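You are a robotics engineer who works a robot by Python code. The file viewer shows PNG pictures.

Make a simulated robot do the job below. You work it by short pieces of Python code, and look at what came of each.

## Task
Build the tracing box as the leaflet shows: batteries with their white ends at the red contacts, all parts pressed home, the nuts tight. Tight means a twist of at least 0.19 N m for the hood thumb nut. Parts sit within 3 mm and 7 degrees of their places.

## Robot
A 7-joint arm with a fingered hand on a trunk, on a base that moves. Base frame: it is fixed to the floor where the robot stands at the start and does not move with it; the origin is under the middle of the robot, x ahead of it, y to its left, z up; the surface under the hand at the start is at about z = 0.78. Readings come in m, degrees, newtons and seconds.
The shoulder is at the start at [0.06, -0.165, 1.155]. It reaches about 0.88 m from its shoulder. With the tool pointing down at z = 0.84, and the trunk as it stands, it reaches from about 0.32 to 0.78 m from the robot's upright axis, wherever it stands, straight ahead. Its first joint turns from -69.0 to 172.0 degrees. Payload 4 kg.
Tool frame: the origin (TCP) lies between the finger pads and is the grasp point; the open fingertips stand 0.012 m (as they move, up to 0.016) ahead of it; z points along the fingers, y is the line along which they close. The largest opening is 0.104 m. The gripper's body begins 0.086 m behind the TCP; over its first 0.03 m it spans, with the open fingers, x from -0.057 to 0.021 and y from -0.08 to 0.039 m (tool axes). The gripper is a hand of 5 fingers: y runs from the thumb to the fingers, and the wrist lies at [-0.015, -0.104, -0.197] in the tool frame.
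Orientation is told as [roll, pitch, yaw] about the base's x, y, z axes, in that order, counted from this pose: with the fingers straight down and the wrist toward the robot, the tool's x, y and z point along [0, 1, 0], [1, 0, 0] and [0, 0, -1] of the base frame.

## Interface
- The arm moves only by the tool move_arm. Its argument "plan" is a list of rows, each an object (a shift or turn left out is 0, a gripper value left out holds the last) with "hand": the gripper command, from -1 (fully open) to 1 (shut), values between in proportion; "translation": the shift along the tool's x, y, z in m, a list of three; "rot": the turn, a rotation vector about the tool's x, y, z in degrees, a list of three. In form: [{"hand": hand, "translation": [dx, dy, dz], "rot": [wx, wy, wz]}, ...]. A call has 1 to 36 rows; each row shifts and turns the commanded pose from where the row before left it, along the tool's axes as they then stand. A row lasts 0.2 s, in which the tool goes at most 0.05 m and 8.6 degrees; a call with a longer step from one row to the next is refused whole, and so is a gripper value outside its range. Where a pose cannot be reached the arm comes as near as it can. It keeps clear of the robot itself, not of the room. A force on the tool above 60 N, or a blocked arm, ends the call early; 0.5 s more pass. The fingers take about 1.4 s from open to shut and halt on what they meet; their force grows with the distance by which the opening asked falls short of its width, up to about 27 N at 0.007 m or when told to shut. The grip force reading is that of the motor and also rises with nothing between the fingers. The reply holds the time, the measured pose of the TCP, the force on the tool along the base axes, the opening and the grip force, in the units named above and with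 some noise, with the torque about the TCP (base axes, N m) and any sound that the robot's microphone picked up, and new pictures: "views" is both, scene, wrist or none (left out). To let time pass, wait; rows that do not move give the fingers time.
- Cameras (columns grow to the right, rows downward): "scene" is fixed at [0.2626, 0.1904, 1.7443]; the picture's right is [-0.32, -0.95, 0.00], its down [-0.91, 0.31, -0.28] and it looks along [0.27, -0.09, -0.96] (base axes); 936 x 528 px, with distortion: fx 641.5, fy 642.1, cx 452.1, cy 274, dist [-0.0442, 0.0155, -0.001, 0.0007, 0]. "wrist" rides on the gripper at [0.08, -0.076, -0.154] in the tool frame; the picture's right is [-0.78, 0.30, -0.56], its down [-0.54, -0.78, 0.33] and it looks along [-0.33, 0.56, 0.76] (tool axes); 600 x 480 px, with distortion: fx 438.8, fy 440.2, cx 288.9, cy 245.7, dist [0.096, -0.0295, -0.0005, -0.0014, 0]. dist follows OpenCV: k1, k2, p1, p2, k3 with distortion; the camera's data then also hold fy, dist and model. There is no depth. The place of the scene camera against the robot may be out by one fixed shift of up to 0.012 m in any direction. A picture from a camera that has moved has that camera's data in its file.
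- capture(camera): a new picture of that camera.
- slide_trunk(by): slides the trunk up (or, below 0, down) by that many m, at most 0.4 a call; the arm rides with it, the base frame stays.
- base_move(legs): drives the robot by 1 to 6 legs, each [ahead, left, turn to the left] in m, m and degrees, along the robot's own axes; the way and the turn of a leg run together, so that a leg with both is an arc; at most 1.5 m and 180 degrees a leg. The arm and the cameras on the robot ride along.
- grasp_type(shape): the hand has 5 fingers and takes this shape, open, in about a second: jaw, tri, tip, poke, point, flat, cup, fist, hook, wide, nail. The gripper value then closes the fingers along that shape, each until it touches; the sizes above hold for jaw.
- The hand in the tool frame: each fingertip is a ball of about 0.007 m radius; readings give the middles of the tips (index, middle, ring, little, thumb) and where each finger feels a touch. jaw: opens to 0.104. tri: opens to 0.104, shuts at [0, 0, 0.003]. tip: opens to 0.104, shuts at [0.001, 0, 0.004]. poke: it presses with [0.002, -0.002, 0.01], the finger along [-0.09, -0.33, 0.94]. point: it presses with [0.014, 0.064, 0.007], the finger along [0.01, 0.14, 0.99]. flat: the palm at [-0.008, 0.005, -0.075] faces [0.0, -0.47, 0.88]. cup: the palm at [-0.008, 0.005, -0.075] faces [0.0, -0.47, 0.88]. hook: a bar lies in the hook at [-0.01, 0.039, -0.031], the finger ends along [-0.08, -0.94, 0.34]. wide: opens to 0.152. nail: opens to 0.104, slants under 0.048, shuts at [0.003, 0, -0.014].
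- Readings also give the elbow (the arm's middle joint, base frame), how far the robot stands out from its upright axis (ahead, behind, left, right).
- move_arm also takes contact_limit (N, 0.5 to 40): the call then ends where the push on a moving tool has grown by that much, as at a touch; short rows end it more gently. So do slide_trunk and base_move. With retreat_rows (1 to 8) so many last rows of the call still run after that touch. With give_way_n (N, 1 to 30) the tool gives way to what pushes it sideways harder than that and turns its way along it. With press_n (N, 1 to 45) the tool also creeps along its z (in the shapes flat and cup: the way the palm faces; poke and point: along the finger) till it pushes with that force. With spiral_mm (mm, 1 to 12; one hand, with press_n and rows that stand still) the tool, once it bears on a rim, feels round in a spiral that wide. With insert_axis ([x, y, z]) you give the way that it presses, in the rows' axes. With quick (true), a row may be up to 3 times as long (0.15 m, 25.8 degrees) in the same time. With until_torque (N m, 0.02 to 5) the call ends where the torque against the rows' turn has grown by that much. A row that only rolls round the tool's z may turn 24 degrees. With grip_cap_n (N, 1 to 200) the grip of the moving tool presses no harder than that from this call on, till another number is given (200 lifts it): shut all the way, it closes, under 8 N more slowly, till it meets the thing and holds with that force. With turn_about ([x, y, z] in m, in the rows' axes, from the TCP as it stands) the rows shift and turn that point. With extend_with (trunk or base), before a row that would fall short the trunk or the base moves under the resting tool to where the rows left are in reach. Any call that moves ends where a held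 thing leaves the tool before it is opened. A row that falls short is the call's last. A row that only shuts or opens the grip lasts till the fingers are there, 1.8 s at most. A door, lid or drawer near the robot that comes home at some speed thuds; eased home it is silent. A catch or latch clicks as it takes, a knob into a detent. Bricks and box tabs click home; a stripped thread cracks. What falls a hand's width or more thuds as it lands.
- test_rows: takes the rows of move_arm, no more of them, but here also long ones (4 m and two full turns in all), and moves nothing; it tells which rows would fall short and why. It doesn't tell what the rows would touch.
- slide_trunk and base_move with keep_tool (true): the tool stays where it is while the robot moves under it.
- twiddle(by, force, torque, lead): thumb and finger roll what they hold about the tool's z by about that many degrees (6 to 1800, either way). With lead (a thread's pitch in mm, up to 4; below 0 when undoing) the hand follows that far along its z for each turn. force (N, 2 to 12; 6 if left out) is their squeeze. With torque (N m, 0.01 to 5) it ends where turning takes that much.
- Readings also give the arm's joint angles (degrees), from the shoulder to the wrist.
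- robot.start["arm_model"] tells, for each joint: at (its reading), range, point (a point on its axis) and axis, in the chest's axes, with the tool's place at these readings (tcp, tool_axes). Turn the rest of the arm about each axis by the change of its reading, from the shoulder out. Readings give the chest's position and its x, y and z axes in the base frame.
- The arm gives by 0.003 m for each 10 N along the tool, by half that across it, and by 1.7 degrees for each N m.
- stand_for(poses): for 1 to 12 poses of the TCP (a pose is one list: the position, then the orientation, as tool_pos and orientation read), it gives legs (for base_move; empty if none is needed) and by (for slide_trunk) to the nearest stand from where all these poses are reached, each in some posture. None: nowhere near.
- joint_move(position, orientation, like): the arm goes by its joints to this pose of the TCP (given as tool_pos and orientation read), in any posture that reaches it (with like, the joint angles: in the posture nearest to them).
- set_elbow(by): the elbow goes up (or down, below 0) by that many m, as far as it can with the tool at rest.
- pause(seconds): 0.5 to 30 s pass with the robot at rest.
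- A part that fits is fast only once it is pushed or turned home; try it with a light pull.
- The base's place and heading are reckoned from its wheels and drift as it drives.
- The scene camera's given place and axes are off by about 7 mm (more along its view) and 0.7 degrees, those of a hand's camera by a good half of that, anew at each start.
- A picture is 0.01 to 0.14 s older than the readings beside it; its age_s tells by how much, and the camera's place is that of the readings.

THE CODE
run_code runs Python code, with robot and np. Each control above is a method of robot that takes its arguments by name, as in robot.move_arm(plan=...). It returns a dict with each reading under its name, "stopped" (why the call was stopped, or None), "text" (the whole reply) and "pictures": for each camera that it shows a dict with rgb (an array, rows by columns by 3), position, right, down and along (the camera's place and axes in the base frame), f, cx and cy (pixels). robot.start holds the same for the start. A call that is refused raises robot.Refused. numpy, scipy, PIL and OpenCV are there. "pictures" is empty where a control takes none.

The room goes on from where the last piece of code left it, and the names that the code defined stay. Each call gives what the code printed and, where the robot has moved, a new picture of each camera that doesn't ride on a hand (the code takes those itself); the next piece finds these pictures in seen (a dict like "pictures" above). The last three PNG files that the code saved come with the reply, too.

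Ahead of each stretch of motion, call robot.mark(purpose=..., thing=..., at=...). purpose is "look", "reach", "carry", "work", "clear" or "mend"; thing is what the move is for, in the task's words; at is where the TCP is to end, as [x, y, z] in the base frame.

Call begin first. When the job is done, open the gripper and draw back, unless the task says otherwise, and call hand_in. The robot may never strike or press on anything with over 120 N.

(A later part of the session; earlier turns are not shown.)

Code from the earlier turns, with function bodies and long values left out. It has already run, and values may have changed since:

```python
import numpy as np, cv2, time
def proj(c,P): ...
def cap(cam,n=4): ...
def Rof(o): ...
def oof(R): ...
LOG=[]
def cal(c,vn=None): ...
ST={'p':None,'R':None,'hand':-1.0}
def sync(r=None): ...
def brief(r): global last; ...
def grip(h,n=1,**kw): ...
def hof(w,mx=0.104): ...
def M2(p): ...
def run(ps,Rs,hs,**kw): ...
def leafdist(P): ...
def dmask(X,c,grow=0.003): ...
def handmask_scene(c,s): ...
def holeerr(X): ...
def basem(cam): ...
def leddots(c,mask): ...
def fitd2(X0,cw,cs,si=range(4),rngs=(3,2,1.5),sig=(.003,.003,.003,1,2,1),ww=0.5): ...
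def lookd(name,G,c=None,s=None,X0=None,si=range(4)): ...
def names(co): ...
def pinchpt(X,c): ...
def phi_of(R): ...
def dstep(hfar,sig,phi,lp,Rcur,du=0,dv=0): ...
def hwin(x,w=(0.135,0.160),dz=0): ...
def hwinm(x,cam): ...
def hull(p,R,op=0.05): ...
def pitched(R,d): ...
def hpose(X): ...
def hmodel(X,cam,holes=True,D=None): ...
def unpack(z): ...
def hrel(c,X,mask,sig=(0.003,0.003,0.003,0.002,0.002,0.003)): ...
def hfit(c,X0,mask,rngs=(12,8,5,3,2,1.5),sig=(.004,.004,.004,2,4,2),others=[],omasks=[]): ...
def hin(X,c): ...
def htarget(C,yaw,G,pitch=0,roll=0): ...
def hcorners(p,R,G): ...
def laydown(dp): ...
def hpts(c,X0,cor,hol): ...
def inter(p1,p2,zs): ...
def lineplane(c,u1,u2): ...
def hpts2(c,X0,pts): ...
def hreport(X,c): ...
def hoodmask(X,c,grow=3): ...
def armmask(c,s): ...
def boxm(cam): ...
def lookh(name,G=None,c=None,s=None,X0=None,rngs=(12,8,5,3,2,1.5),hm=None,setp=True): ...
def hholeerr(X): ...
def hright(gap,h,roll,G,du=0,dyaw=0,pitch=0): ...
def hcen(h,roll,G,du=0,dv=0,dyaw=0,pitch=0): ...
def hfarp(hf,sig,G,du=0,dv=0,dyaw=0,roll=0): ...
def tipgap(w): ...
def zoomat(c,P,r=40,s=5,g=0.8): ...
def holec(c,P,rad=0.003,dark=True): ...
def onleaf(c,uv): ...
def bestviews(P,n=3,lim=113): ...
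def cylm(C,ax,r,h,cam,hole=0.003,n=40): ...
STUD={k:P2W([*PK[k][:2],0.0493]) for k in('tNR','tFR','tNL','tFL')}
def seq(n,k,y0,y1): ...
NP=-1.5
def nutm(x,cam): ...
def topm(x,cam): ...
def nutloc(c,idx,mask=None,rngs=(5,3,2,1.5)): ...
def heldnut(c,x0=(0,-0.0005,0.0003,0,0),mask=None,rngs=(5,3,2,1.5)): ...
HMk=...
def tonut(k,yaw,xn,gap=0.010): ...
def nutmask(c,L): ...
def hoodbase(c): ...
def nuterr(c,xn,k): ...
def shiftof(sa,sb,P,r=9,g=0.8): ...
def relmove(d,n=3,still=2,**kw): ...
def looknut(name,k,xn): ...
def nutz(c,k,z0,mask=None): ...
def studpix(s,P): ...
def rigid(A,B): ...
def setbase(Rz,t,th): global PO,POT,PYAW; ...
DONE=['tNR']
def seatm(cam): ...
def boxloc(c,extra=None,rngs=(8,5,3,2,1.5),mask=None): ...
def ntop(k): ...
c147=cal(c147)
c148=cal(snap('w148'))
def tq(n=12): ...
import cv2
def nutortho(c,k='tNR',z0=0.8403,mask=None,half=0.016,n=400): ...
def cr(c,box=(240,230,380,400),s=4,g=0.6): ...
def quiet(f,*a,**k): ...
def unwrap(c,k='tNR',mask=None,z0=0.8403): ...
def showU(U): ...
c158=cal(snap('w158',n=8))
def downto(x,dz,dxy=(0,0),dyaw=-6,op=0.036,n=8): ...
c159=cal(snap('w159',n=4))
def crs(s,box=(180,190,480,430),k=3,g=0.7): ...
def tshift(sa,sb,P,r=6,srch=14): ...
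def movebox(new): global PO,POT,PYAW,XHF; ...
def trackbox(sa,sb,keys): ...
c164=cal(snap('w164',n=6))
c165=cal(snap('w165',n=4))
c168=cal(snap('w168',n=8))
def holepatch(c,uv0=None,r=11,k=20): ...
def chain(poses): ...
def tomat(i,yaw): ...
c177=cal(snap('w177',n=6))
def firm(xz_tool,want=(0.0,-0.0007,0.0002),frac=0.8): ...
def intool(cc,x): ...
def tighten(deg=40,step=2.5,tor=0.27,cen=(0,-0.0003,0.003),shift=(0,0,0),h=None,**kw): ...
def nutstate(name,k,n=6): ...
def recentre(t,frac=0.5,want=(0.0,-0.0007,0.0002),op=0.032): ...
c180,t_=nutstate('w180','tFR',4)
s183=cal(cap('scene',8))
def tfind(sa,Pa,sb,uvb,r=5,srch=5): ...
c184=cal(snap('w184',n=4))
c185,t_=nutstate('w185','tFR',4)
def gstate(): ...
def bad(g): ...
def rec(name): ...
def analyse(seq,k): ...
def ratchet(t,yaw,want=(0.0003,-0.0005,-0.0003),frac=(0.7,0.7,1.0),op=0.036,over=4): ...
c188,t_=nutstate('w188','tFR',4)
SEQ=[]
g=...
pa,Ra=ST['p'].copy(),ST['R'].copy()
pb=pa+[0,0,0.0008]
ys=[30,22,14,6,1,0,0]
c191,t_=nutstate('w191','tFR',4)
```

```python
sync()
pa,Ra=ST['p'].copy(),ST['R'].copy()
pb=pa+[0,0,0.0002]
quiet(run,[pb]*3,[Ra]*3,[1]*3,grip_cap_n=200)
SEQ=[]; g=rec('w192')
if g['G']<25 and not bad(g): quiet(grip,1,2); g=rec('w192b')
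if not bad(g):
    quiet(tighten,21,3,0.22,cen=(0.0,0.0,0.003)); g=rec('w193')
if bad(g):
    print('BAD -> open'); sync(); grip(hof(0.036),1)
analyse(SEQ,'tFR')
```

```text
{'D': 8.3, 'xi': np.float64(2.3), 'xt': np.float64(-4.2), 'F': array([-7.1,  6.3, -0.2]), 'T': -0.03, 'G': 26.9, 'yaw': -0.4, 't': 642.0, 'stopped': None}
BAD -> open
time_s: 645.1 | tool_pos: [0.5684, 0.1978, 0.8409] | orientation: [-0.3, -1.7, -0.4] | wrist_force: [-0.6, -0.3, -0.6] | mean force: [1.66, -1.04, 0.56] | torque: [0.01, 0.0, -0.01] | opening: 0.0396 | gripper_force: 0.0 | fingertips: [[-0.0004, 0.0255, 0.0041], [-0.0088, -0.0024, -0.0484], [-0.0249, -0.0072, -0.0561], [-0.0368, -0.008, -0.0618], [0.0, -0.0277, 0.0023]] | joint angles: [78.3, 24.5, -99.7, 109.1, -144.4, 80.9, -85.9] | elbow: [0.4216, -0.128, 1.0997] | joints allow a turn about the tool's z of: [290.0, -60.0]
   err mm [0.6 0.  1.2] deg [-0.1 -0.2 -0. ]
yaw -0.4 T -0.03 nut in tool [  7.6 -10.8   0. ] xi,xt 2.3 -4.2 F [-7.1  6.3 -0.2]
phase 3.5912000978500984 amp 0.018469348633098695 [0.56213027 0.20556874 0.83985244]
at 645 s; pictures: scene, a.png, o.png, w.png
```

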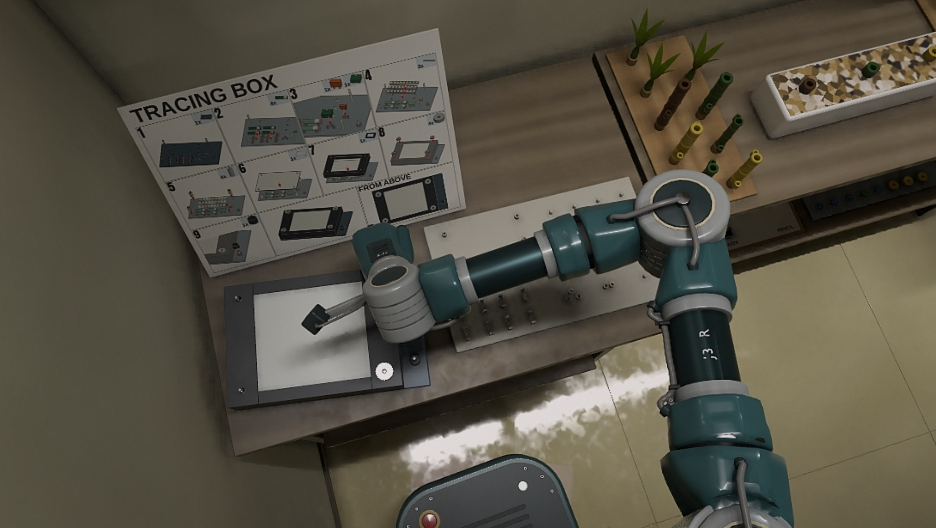

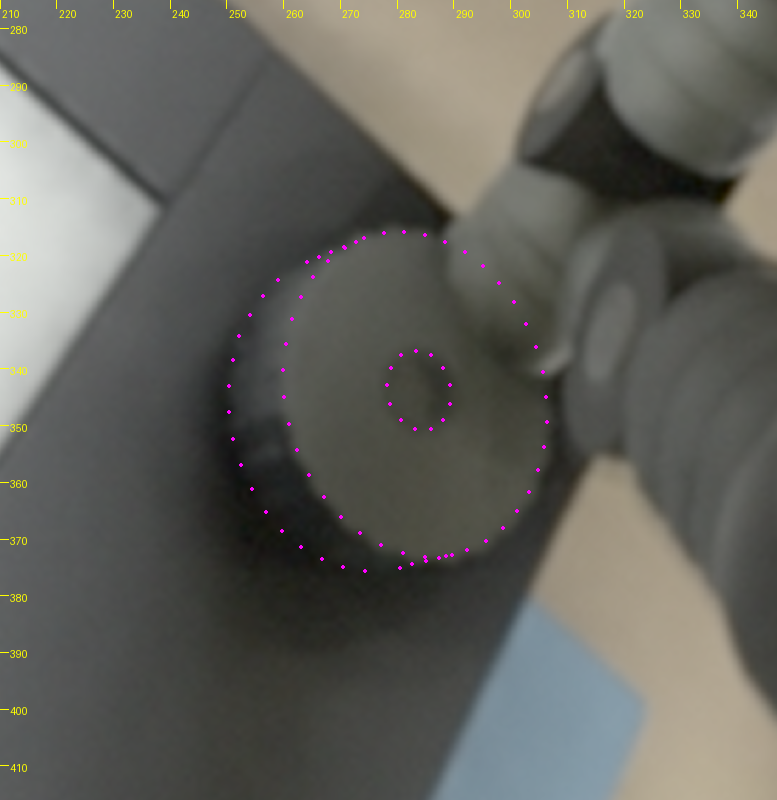

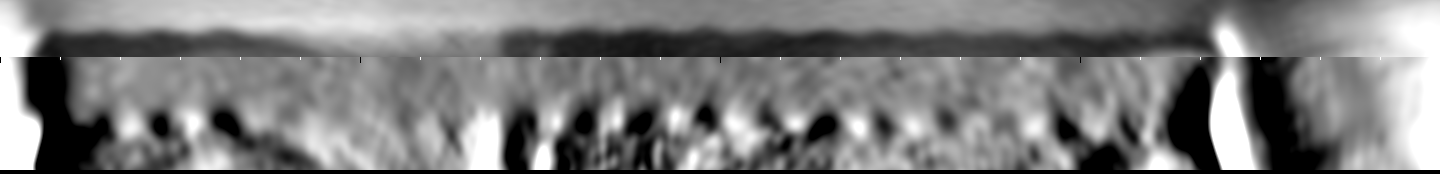

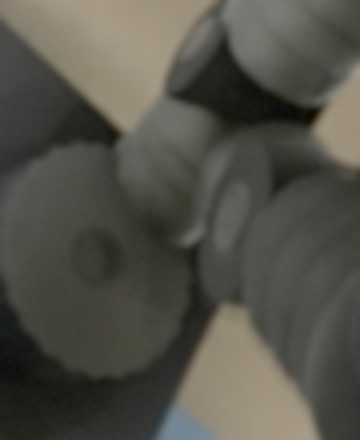

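```python
s194=cal(cap('scene',8))
def trackbox2(sa,sb,keys):
    new={}
    for k in keys:
        P=np.r_[STUD[k][:2],0.840 if k in DONE else 0.835]
        Q,mx=tshift(sa,sb,P,r=12 if k in DONE else 6); print(k,((Q-P)*1000).round(1),round(mx,2)); new[k]=STUD[k]+(Q-P)
    return new
movebox(trackbox2(s183,s194,['tNR','tFL','tNL']))
print(STUD)
c194,t_=nutstate('w194','tFR',4)
```

```text
tNR [-6.2  4.5  0. ] 0.97
tFL [-2.6  1.2  0. ] 0.8
tNL [-2.6  3.4  0. ] 0.86
box turned -1.08 centre mm [-4.5  2.7  0. ] res [[0.1, -0.1], [-0.3, -0.1], [0.2, 0.2]]
{'tNR': array([0.42205314, 0.23571683, 0.83837245]), 'tFR': array([0.55536937, 0.2072257 , 0.83837245]), 'tNL': array([0.46576414, 0.43741163, 0.83837245]), 'tFL': array([0.59864779, 0.40902045, 0.83837245])}
mount [ 0.0799 -0.075  -0.154 ] [-0.11 -0.16  0.13]
epnp n 94 med 0.25 mm [-0.4  1.   1.3] deg [-0.23  0.11  0.22] {}
tool [0.5684 0.1989 0.8416] [0.5684, 0.1978, 0.8409]
nut top over hood mm 12.29 xy [0.3 0.4] in tool [  8.7 -12.8   0.6]
phase 9.758655710231153 amp 0.02193351162254245 [0.55561879 0.20765059 0.84057691]
T about nut -0.019 F tool [-0.3 -0.6  0.6] G 0.0 stopped None
at 645 s; pictures: a.png, o.png
```

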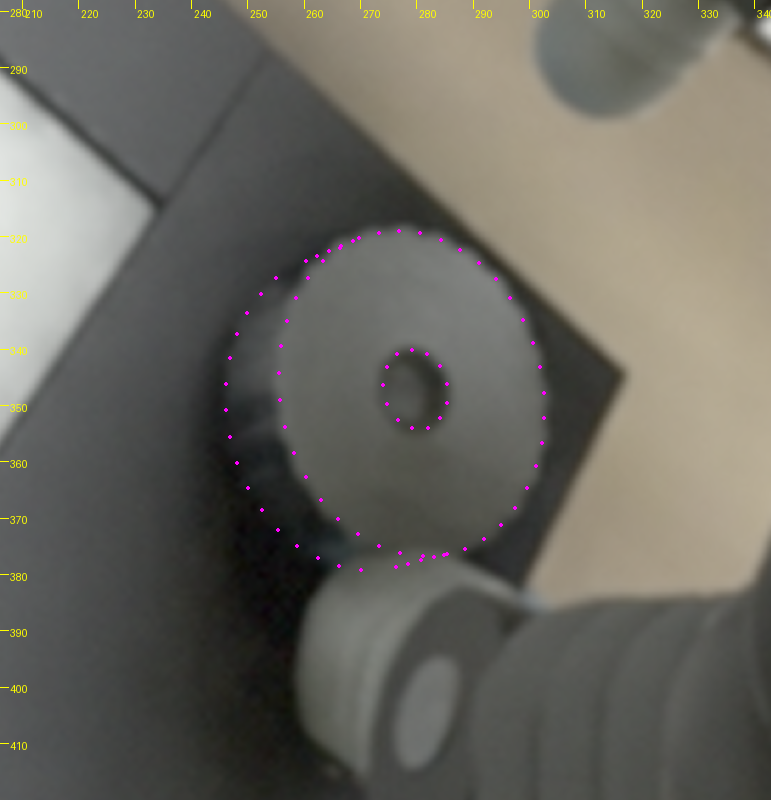

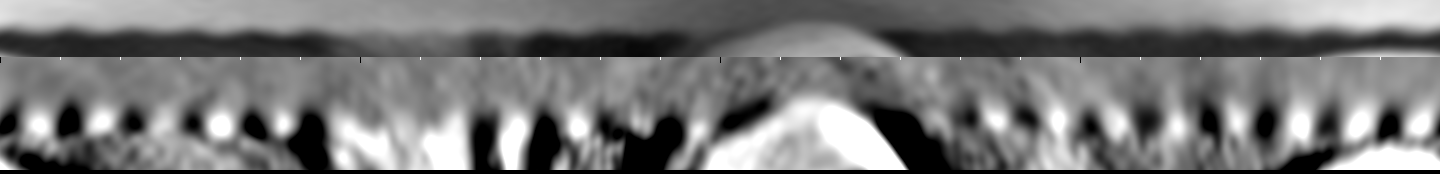

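```python
sync()
pa,Ra=ST['p'].copy(),ST['R'].copy()
d=Ra@np.array([0.0087,-0.0124,-0.0010])
robot.mark(purpose='mend',thing='thumb nut',at=[float(v) for v in ntop('tFR')])
ys=[0,2,8,16,24,32,38,41,39,37,37]; fr=[0.35,0.7,0.95,1,1,1,1,1,1,1,1]
r=run([pa+d*f for f in fr],[Rof([0,NP,y]) for y in ys],[hof(0.036)]*len(ys),contact_limit=4)
c195,t_=nutstate('w195','tFR',4)
```

```text
time_s: 647.5 | tool_pos: [0.5512, 0.2138, 0.8399] | orientation: [0.2, -1.5, 37.8] | wrist_force: [-0.1, 0.0, 0.9] | torque: [-0.01, 0.01, -0.01] | opening: 0.038 | gripper_force: 0.1 | fingertips: [[-0.0004, 0.0255, 0.0041], [-0.0088, -0.0024, -0.0484], [-0.0251, -0.0064, -0.0549], [-0.0368, -0.008, -0.0618], [0.0002, -0.0262, 0.0033]] | joint angles: [83.2, 31.7, -105.0, 110.7, -136.3, 50.1, -119.9] | elbow: [0.4061, -0.1659, 1.1232] | joints allow a turn about the tool's z of: [320.0, -30.0]
   err mm [-4.8  7.2 -1.6] deg [0.16 0.12 0.81]
mount [ 0.0808 -0.0771 -0.1552] [ 0.04 -0.07  0.11]
epnp n 139 med 0.14 mm [ 1.8  0.5 -0.5] deg [-0.26  0.07  0.24] {}
tool [0.5514 0.2143 0.8402] [0.5512, 0.2138, 0.8399]
nut top over hood mm 12.10 xy [-0.1  0.4] in tool [-7.7 -1.1 -0.2]
phase 9.427883910431852 amp 0.020842253825101974 [0.55530929 0.20760884 0.84037441]
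T about nut -0.009 F tool [ 0.1 -0.1 -0.9] G 0.1 stopped None
at 648 s; pictures: scene, a.png, o.png
```

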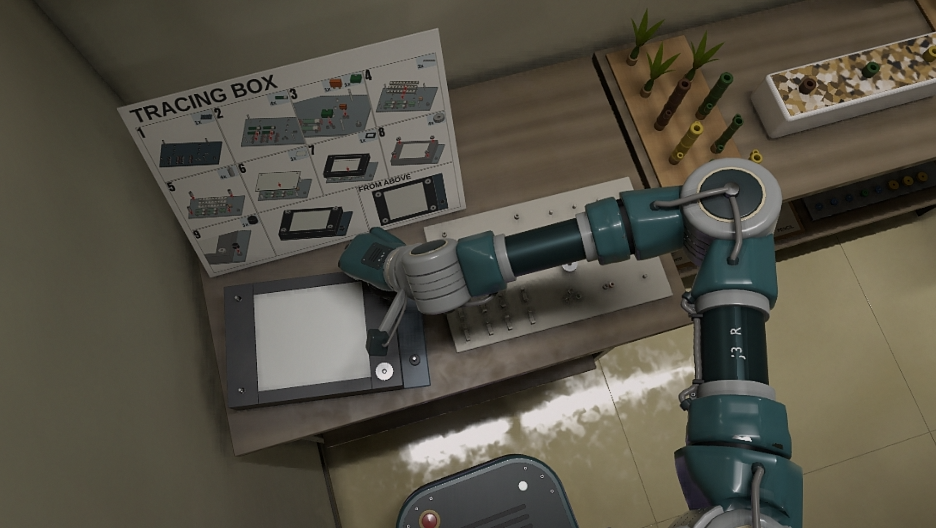

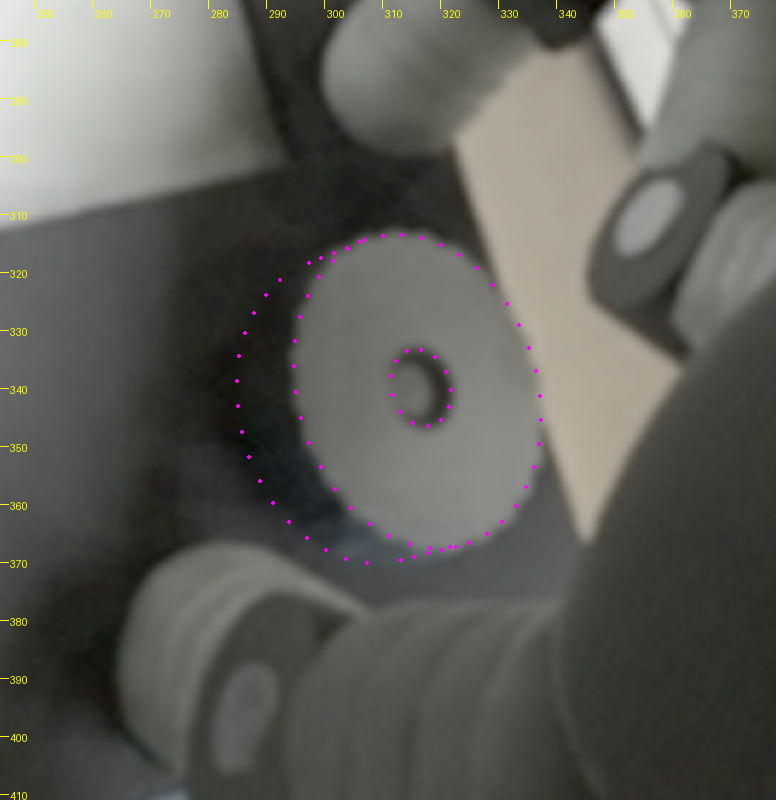

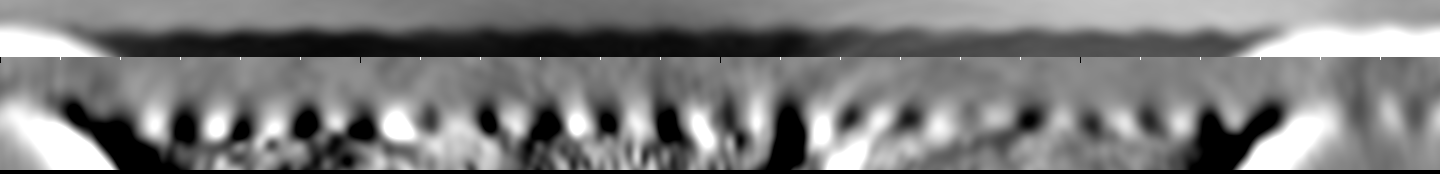

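```python
sync()
r=relmove(ST['R']@np.array([-0.0072,-0.0006,-0.0016]),n=3,still=1)
c196,t_=nutstate('w196','tFR',4)
```

```text
time_s: 648.4 | tool_pos: [0.5551, 0.2073, 0.8406] | orientation: [0.2, -1.5, 37.8] | wrist_force: [0.2, -0.6, 0.7] | torque: [0.0, -0.01, -0.02] | opening: 0.038 | gripper_force: 0.1 | fingertips: [[-0.0004, 0.0255, 0.0041], [-0.0088, -0.0024, -0.0484], [-0.0251, -0.0072, -0.056], [-0.0358, -0.0078, -0.0608], [0.0002, -0.0262, 0.0033]] | joint angles: [83.5, 32.6, -105.1, 110.3, -135.6, 49.3, -121.0] | elbow: [0.4032, -0.1697, 1.1233] | joints allow a turn about the tool's z of: [330.0, -30.0]
   err mm [-0.  -0.4 -0.9] deg [0. 0. 0.]
mount [ 0.0793 -0.0757 -0.1548] [-0.01  0.09  0.07]
epnp n 139 med 0.15 mm [-0.1  0.9 -0.6] deg [-0.26  0.11  0.17] {}
tool [0.5557 0.2075 0.8406] [0.5551, 0.2073, 0.8406]
nut top over hood mm 12.23 xy [-0.1  0.4] in tool [ 0.3 -0.3  0.1]
phase 9.673251221285124 amp 0.02052383737938863 [0.55528574 0.2075842  0.8405034 ]
T about nut -0.020 F tool [-0.6 -0.2 -0.7] G 0.1 stopped None
at 648 s; pictures: scene, a.png, o.png
```

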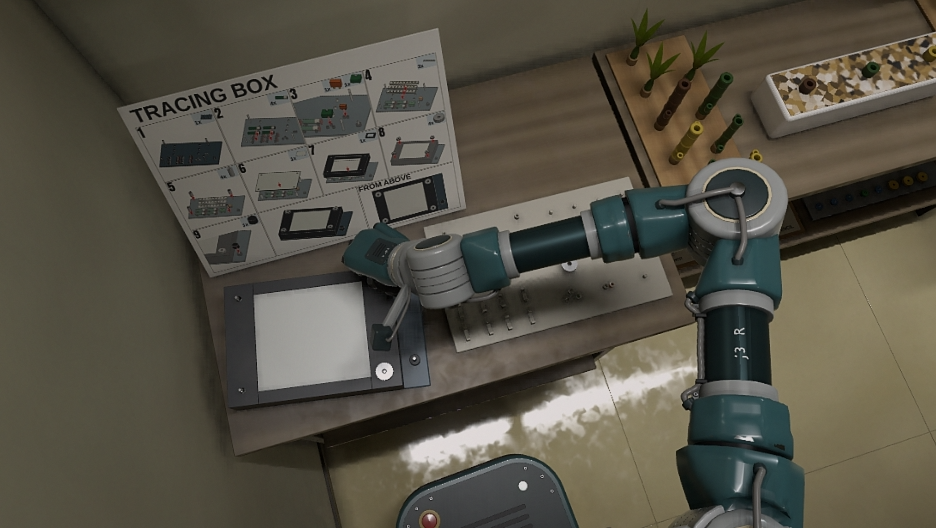

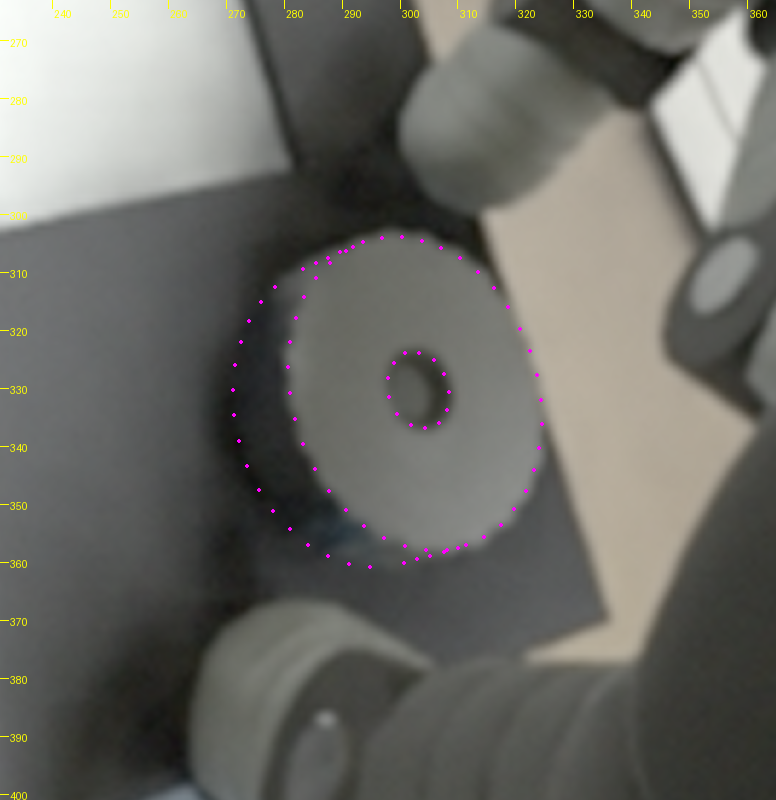

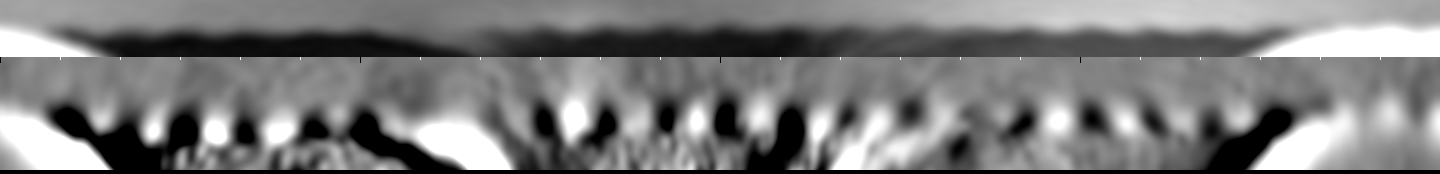

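```python
sync()
pa,Ra=ST['p'].copy(),ST['R'].copy()
pb=pa+[0,0,0.0014]
quiet(run,[pb]*5,[Ra]*5,[hof(0.036),hof(0.036),1,1,1],grip_cap_n=6)
SEQ=[]; g=rec('w197'); print(last['fingertips'],last.get('touch'),last['opening'])
analyse(SEQ,'tFR')
```

```text
{'D': 35.0, 'xi': np.float64(0.0), 'xt': np.float64(0.5), 'F': array([0.2, 2.3, 0.1]), 'T': 0.02, 'G': 6.3, 'yaw': 37.9, 't': 650.8, 'stopped': None}
[[0.0, 0.0168, 0.0043], [-0.0081, -0.0025, -0.0558], [-0.0247, -0.006, -0.0631], [-0.0358, -0.007, -0.0692], [0.0005, -0.0182, 0.004]] [[0.0005, 0.012, 0.0034], None, None, None, [-0.0004, -0.0115, 0.003]] 0.0189
yaw 37.9 T 0.02 nut in tool [-0.6 -0.8  1.6] xi,xt 0.0 0.5 F [0.2 2.3 0.1]
phase 9.673822567104686 amp 0.010510377582810777 [0.55530433 0.20756519 0.84046467]
at 651 s; pictures: scene, a.png, o.png, w.png
```

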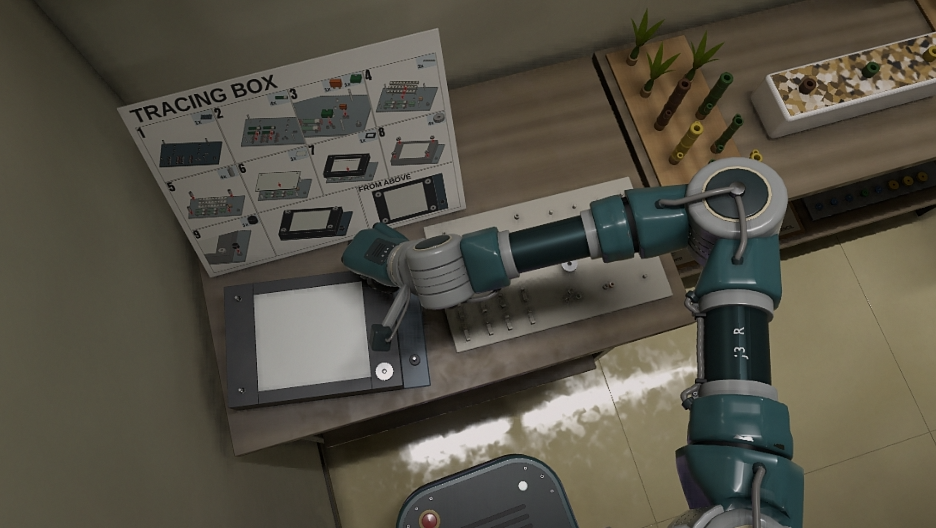

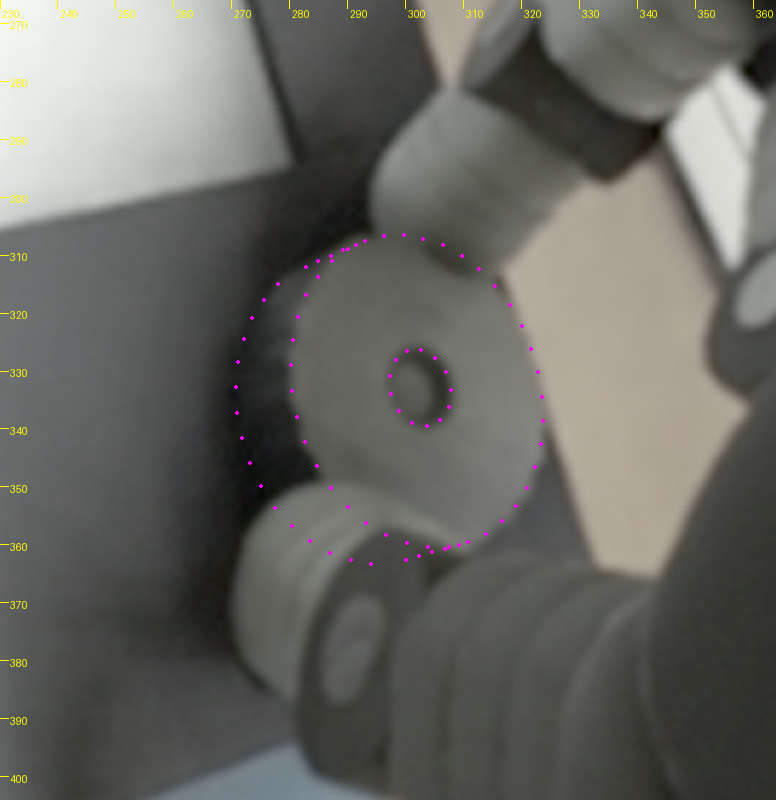

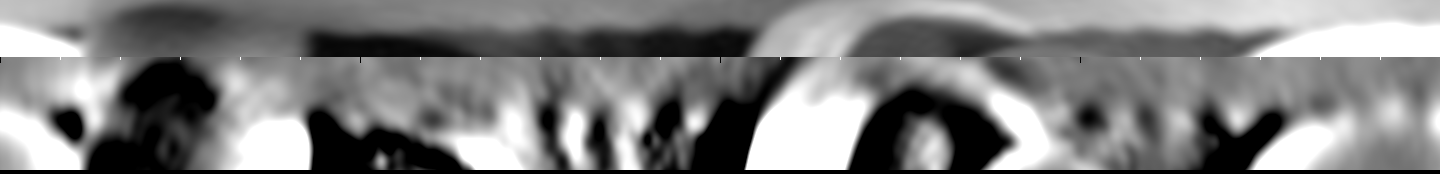

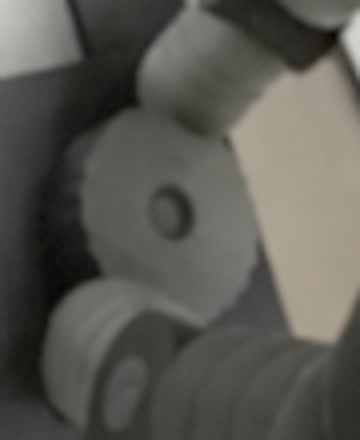

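```python
robot.mark(purpose='work',thing='thumb nut',at=[float(v) for v in ntop('tFR')])
sync()
quiet(grip,1,3,grip_cap_n=200)
SEQ=[]; g=rec('w198')
if g['G']<25 and not bad(g): quiet(grip,1,2); g=rec('w198b')
if not bad(g):
    quiet(tighten,24,3,0.22,cen=(-0.0003,-0.0005,0.003)); g=rec('w199')
if bad(g) and g['D']>20:
    print('BAD -> open'); sync(); grip(hof(0.036),1)
analyse(SEQ,'tFR')
```

```text
{'D': 31.5, 'xi': np.float64(0.2), 'xt': np.float64(1.4), 'F': array([-0.3,  1.8, -0.1]), 'T': 0.03, 'G': 26.8, 'yaw': 37.9, 't': 651.6, 'stopped': None}
{'D': 31.6, 'xi': np.float64(0.2), 'xt': np.float64(-0.7), 'F': array([5.1, 3.3, 0.4]), 'T': 0.12, 'G': 27.4, 'yaw': 13.9, 't': 654.0, 'stopped': None}
yaw 37.9 T 0.03 nut in tool [-0.5 -0.4  1.5] xi,xt 0.2 1.4 F [-0.3  1.8 -0.1]
yaw 13.9 T 0.12 nut in tool [-1.3  0.2  2.5] xi,xt 0.2 -0.7 F [5.1 3.3 0.4]
phase 9.597895656952872 amp 0.00884124520485775 [0.55530805 0.20758738 0.84048548]
phase 7.312243169468895 amp 0.010821629069493608 [0.55554096 0.20767196 0.84047945]
at 654 s; pictures: scene, a.png, o.png, w.png
```

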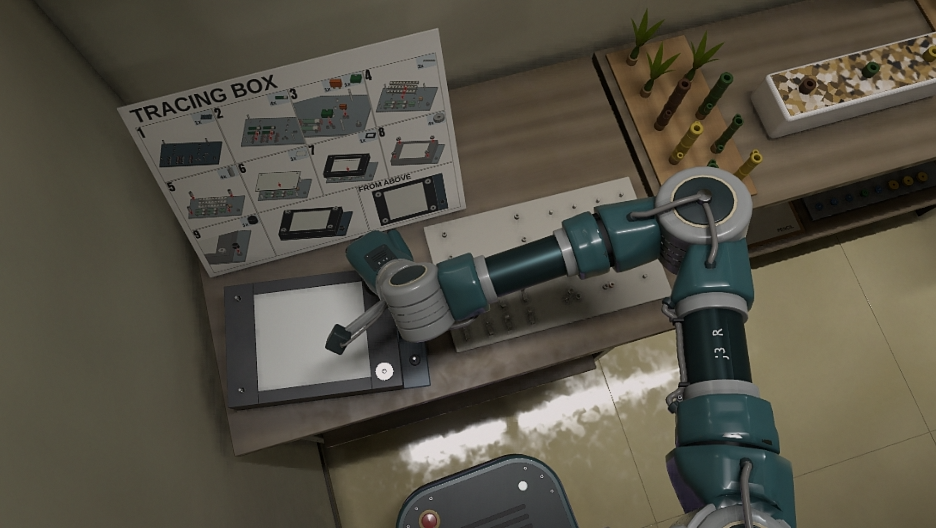

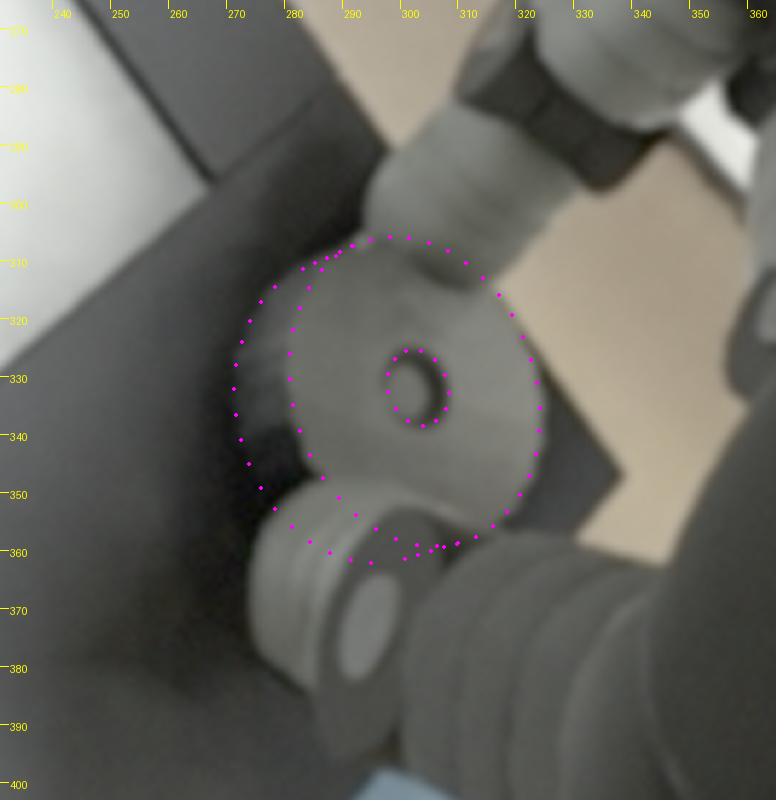

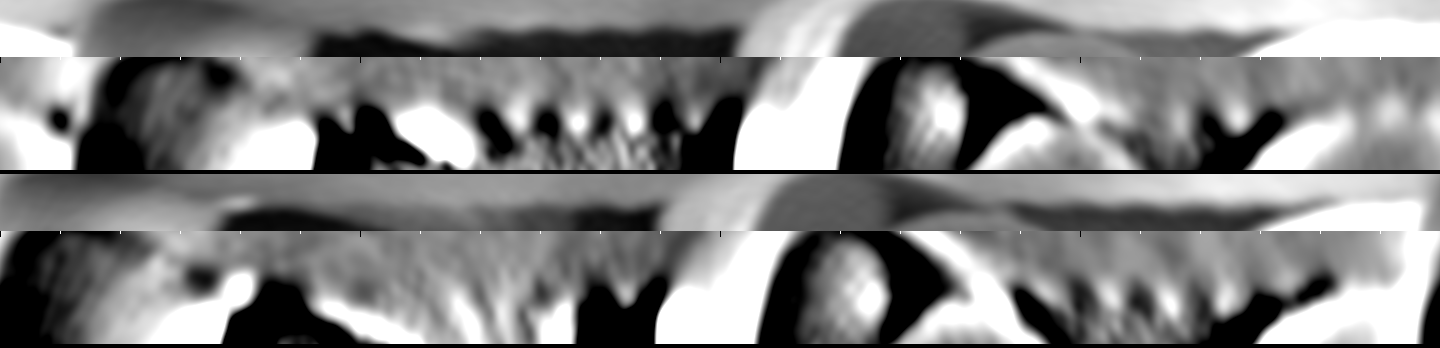

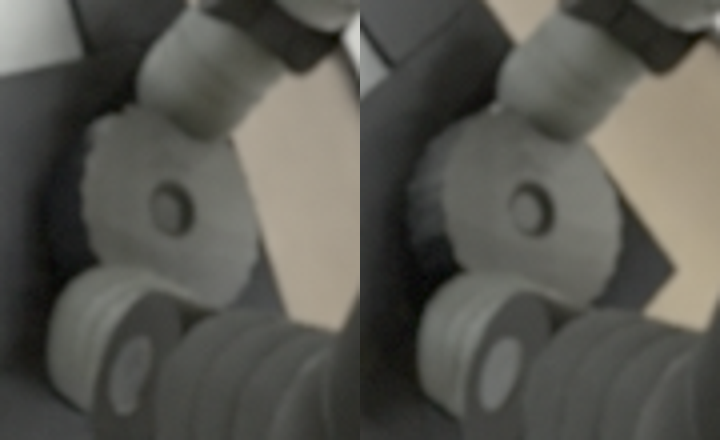

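```python
def holefit(c,uv0):
    g=c['rgb'].mean(2).astype(np.float32); r=10
    A=cv2.getRectSubPix(g,(2*r+1,2*r+1),tuple(map(float,uv0))).astype(float)
    Y,X=np.mgrid[-r:r+1,-r:r+1].astype(float)
    from scipy.optimize import least_squares
    from scipy.special import erf
    def ell(cx,cy,a,b,t,s):
        u=(X-cx)*np.cos(t)+(Y-cy)*np.sin(t); v=-(X-cx)*np.sin(t)+(Y-cy)*np.cos(t)
        q=np.sqrt((u/a)**2+(v/b)**2)+1e-9; d=(q-1)/np.sqrt((u/a**2)**2+(v/b**2)**2+1e-9)*q
        return 0.5*(1-erf(d/s))
    def mod(p):
        cx,cy,a,b,t,dx,dy,k,s,I0,gx,gy,I1,I2=p
        H=ell(cx,cy,a,b,t,s); S=ell(cx+dx,cy+dy,a*k,b*k,t,s)
        return (I0+gx*X+gy*Y)*(1-H)+I1*(H-np.minimum(H,S))+I2*np.minimum(H,S)
    m=np.median(A[0])
    p0=[0,0,5.6,7.2,-0.3,-1.5,0.5,0.68,1.2,m,0,0,m*0.3,m*0.8]
    f=least_squares(lambda p:np.r_[(mod(p)-A).ravel()/m,(p[7]-0.68)*3],p0)
    p=f.x
    return p
def depth(c,k=None,uv=None):
    if uv is None:
        cc,x=quiet(nutz,c,k,0.8402,mask=HMk); uv=proj(cc,np.array([x]))[0]
    p=holefit(c,uv); return np.round([p[5],p[6],np.hypot(p[5],p[6]),p[2],p[3],p[7]],2)
for nm,c,uv in [('NR147',c147,(288.3,334)),('NR148',c148,(302.8,331)),('NR158',c158,(291.5,335.6)),('NR159',c159,(303,331.4)),('NR164',c164,(293.4,339.8)),('NR165',c165,(301.6,332)),('NR168',c168,(284.3,338.5)),
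                ('FR177',c177,(301.4,335)),('FR180',c180,(302,331)),('FR184',c184,(286,337.5)),('FR185',c185,(303.6,330.7)),('FR188',c188,(303.3,328)),('FR191',c191,(304,330.3)),('FR196',c196,(303.2,330.2)),('FR198',SEQ[0][1],(303,332.5)),('FR199',SEQ[1][1],(303,332))]:
    print(nm,depth(c,uv=uv))
```

```text
NR147 [-1.56  0.42  1.62  5.63  6.69  0.65]
NR148 [-2.12  0.6   2.2   5.84  6.89  0.69]
NR158 [-1.6   0.43  1.66  5.45  6.6   0.67]
NR159 [-2.1   0.54  2.17  5.73  6.98  0.69]
NR164 [-1.63  0.57  1.73  5.58  6.78  0.66]
NR165 [-1.75  0.17  1.76  5.66  6.98  0.66]
NR168 [-1.44  0.27  1.47  5.45  6.53  0.67]
FR177 [-1.97  0.7   2.09  5.83  7.    0.67]
FR180 [-1.68  0.63  1.8   5.66  7.08  0.66]
FR184 [-1.57  0.46  1.63  5.47  6.69  0.66]
FR185 [-1.51  0.75  1.69  5.47  6.75  0.66]
FR188 [-1.78  0.55  1.86  5.6   6.97  0.66]
FR191 [-1.57  0.41  1.62  5.41  7.01  0.68]
FR196 [-1.89  0.74  2.03  5.61  6.96  0.66]
FR198 [-1.27  0.38  1.32  5.02  6.89  0.67]
FR199 [-1.52  0.55  1.61  5.13  7.1   0.65]
at 654 s; pictures: none, as the robot has not moved
```

```python
sync()
sh=ST['R']@np.array([-0.0008,-0.0003,0.0006])
SEQ=SEQ[-1:]
quiet(tighten,21,3,0.11,cen=(-0.001,0.0,0.003),shift=sh); g=rec('w200')
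if bad(g) and g['D']>20:
    print('BAD -> open'); sync(); grip(hof(0.036),1)
analyse(SEQ,'tFR')
```

```text
{'D': 31.5, 'xi': np.float64(0.2), 'xt': np.float64(1.1), 'F': array([ 5.3,  1.8, -0.5]), 'T': 0.12, 'G': 26.8, 'yaw': -7.2, 't': 655.8, 'stopped': None}
yaw 13.9 T 0.12 nut in tool [-1.3  0.2  2.5] xi,xt 0.2 -0.7 F [5.1 3.3 0.4]
yaw -7.2 T 0.12 nut in tool [-0.9  0.7  3.5] xi,xt 0.2 1.1 F [ 5.3  1.8 -0.5]
phase 7.312246683677618 amp 0.010821633435198744 [0.55554095 0.20767196 0.84047946]
phase 14.01945714029805 amp 0.012307781444998687 [0.55555064 0.20747789 0.84014723]
at 656 s; pictures: scene, a.png, o.png, w.png
```

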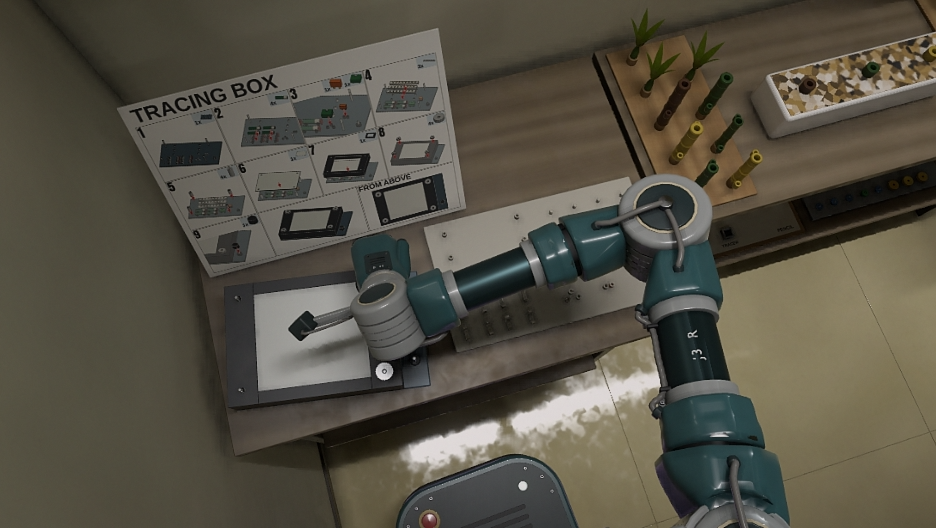

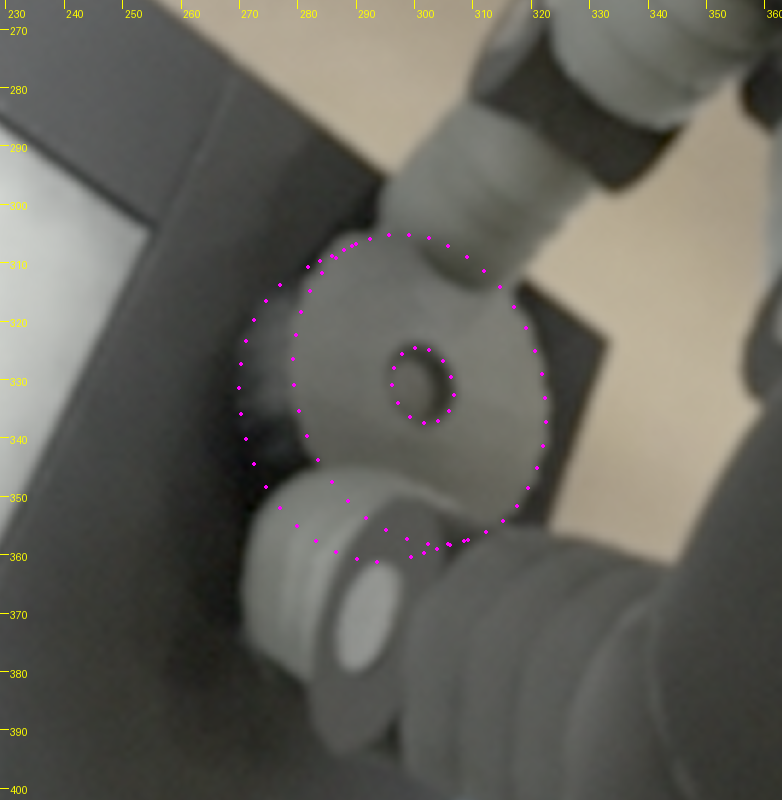

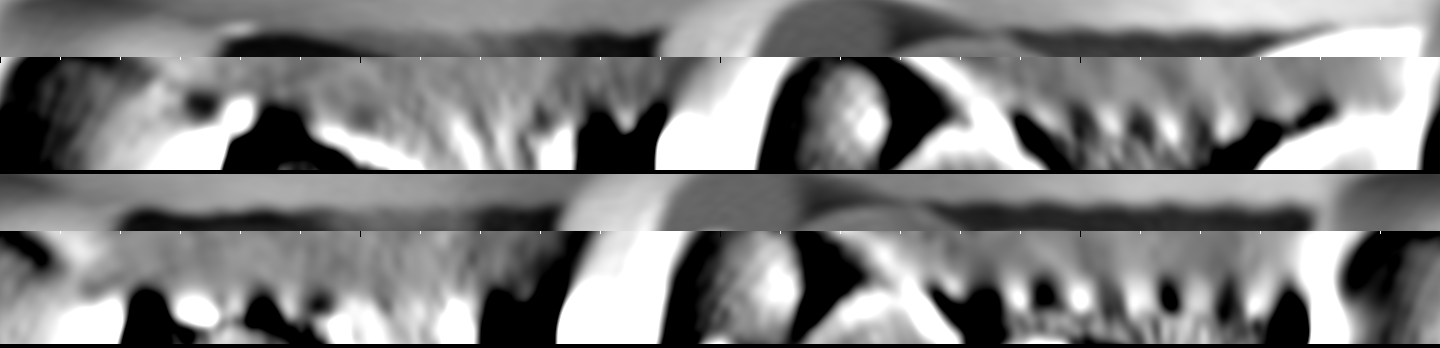

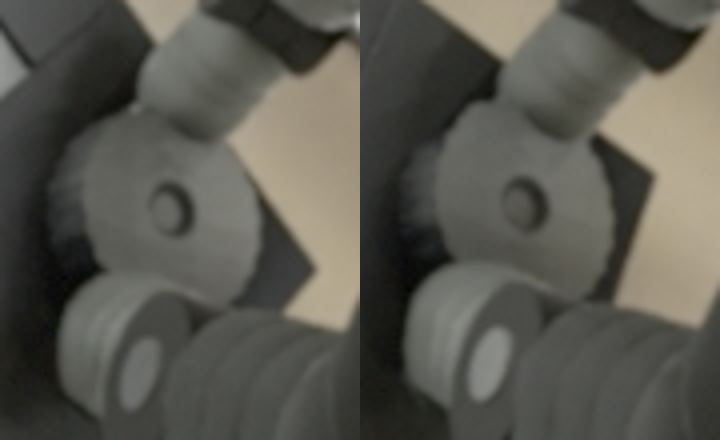

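```python
r=robot.pause(seconds=1.0); brief(r); g=rec('w201')
SEQ=SEQ[-2:]
analyse(SEQ,'tFR')
```

```text
time_s: 656.8 | tool_pos: [0.5556, 0.2067, 0.8432] | orientation: [0.4, -1.6, -7.4] | wrist_force: [1.4, 4.0, -0.5] | mean force: [1.73, 4.39, -0.14] | torque: [0.0, 0.0, 0.1] | opening: 0.0155 | gripper_force: 27.3 | fingertips: [[0.0002, 0.0157, 0.0044], [-0.0075, -0.0019, -0.0578], [-0.0246, -0.0041, -0.0643], [-0.0371, -0.0045, -0.0712], [0.0023, -0.0165, 0.0034]] | touch: [[0.0002, 0.0124, 0.0035], -, -, -, [0.0025, -0.0121, 0.0032]] | joint angles: [76.9, 21.7, -98.5, 110.0, -144.6, 88.2, -78.6] | elbow: [0.422, -0.1095, 1.0909]
{'D': 32.3, 'xi': np.float64(0.2), 'xt': np.float64(2.3), 'F': array([4.1, 0.9, 0.6]), 'T': 0.1, 'G': 27.3, 'yaw': -7.4, 't': 656.8, 'stopped': None}
yaw -7.2 T 0.12 nut in tool [-0.9  0.7  3.5] xi,xt 0.2 1.1 F [ 5.3  1.8 -0.5]
yaw -7.4 T 0.1 nut in tool [-0.8  0.8  3.8] xi,xt 0.2 2.3 F [4.1 0.9 0.6]
phase 14.019469585376216 amp 0.012307712380201176 [0.55555064 0.20747789 0.84014724]
phase 11.504619172501522 amp 0.011010860704134626 [0.55552317 0.20743921 0.84026314]
at 657 s; pictures: scene, a.png, o.png, w.png
```

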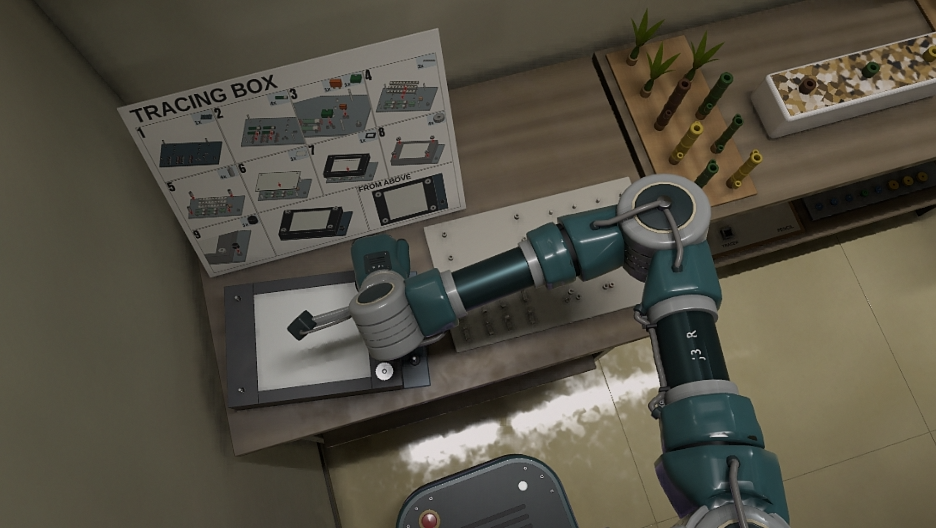

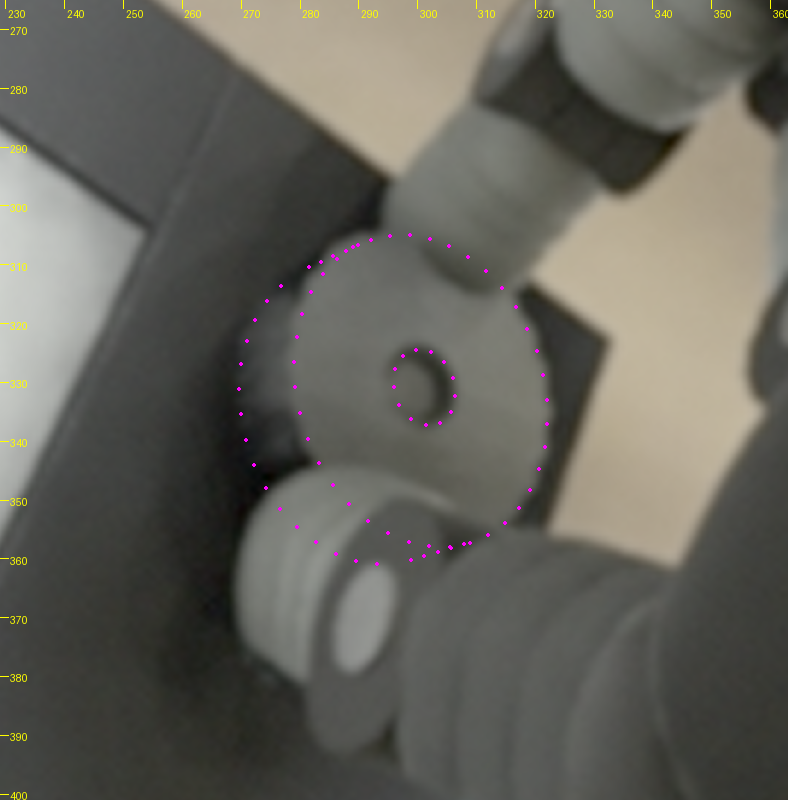

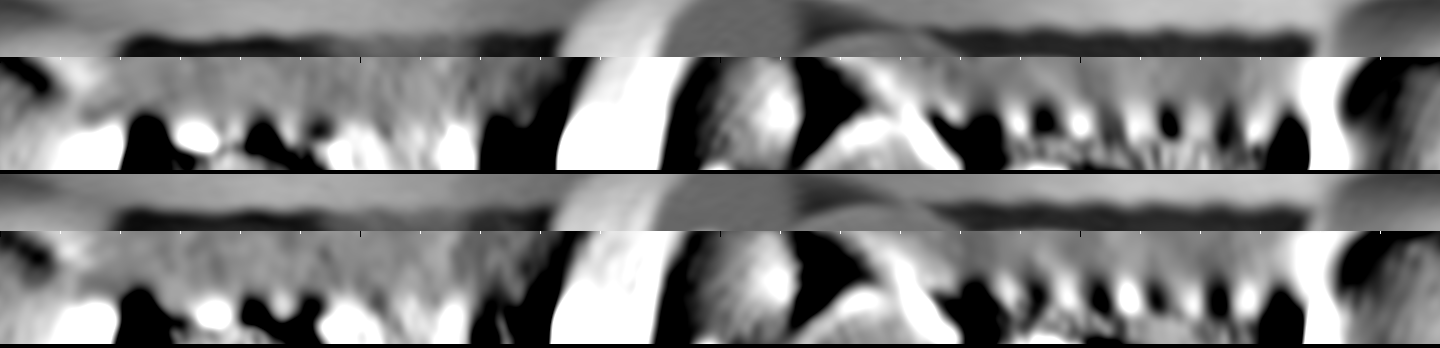

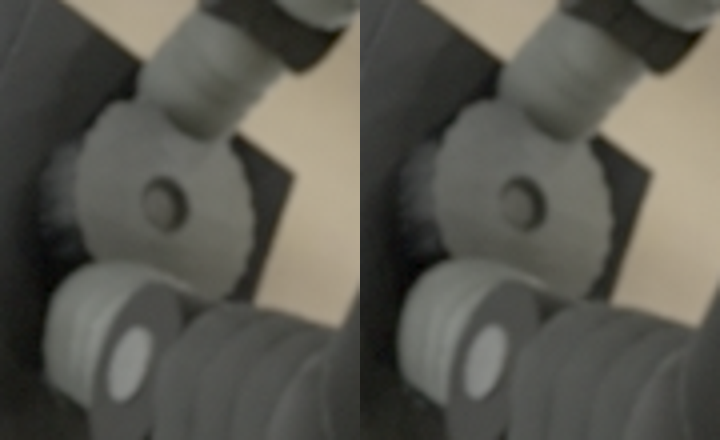

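```python
known=('time_s','tool_pos','orientation','wrist_force','torque','opening','gripper_force','shape','joint angles','elbow','trunk travel left (down, up)','robot x, y, heading','stands out','chest position','chest axes',"joints allow a turn about the tool's z of",'fingertips','touch','mean force')
for i,L in enumerate(LOG):
    ex=[l for l in L['text'].split('\n') if l.split(':')[0] not in known and not l.startswith('stopped in row')]
    if ex: print(i,L['time_s'],ex)
print(len(LOG))
```

```text
17 27.5 ['heard: snap']
22 38.9 ['out of reach, approached as far as the arm can: row 3 (row 3: joint 4 at its end (1 is at the shoulder); short by 0.012 m and 0.0 degrees)']
44 81.3 ['heard: snap']
53 99.0 ['heard: snap']
62 117.4 ['heard: snap']
71 133.8 ['heard: snap']
79 150.1 ['heard: snap']
88 166.0 ['heard: snap']
96 181.2 ['heard: snap']
111 206.0 ['heard: snap']
189 402.8 ['fingers rolled: 360.0', 'strokes: 9']
190 484.7 ['fingers rolled: 927.0', 'strokes: 21', 'stopped: it turns too hard, or the strokes slip, at about 0.15 N m']
225 579.3 ['fingers rolled: 561.0', 'strokes: 15']
226 606.0 ['fingers rolled: 474.0', 'strokes: 12', 'stopped: the twist at the wrist rose to the torque asked for']
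257
at 657 s; pictures: none, as the robot has not moved
```

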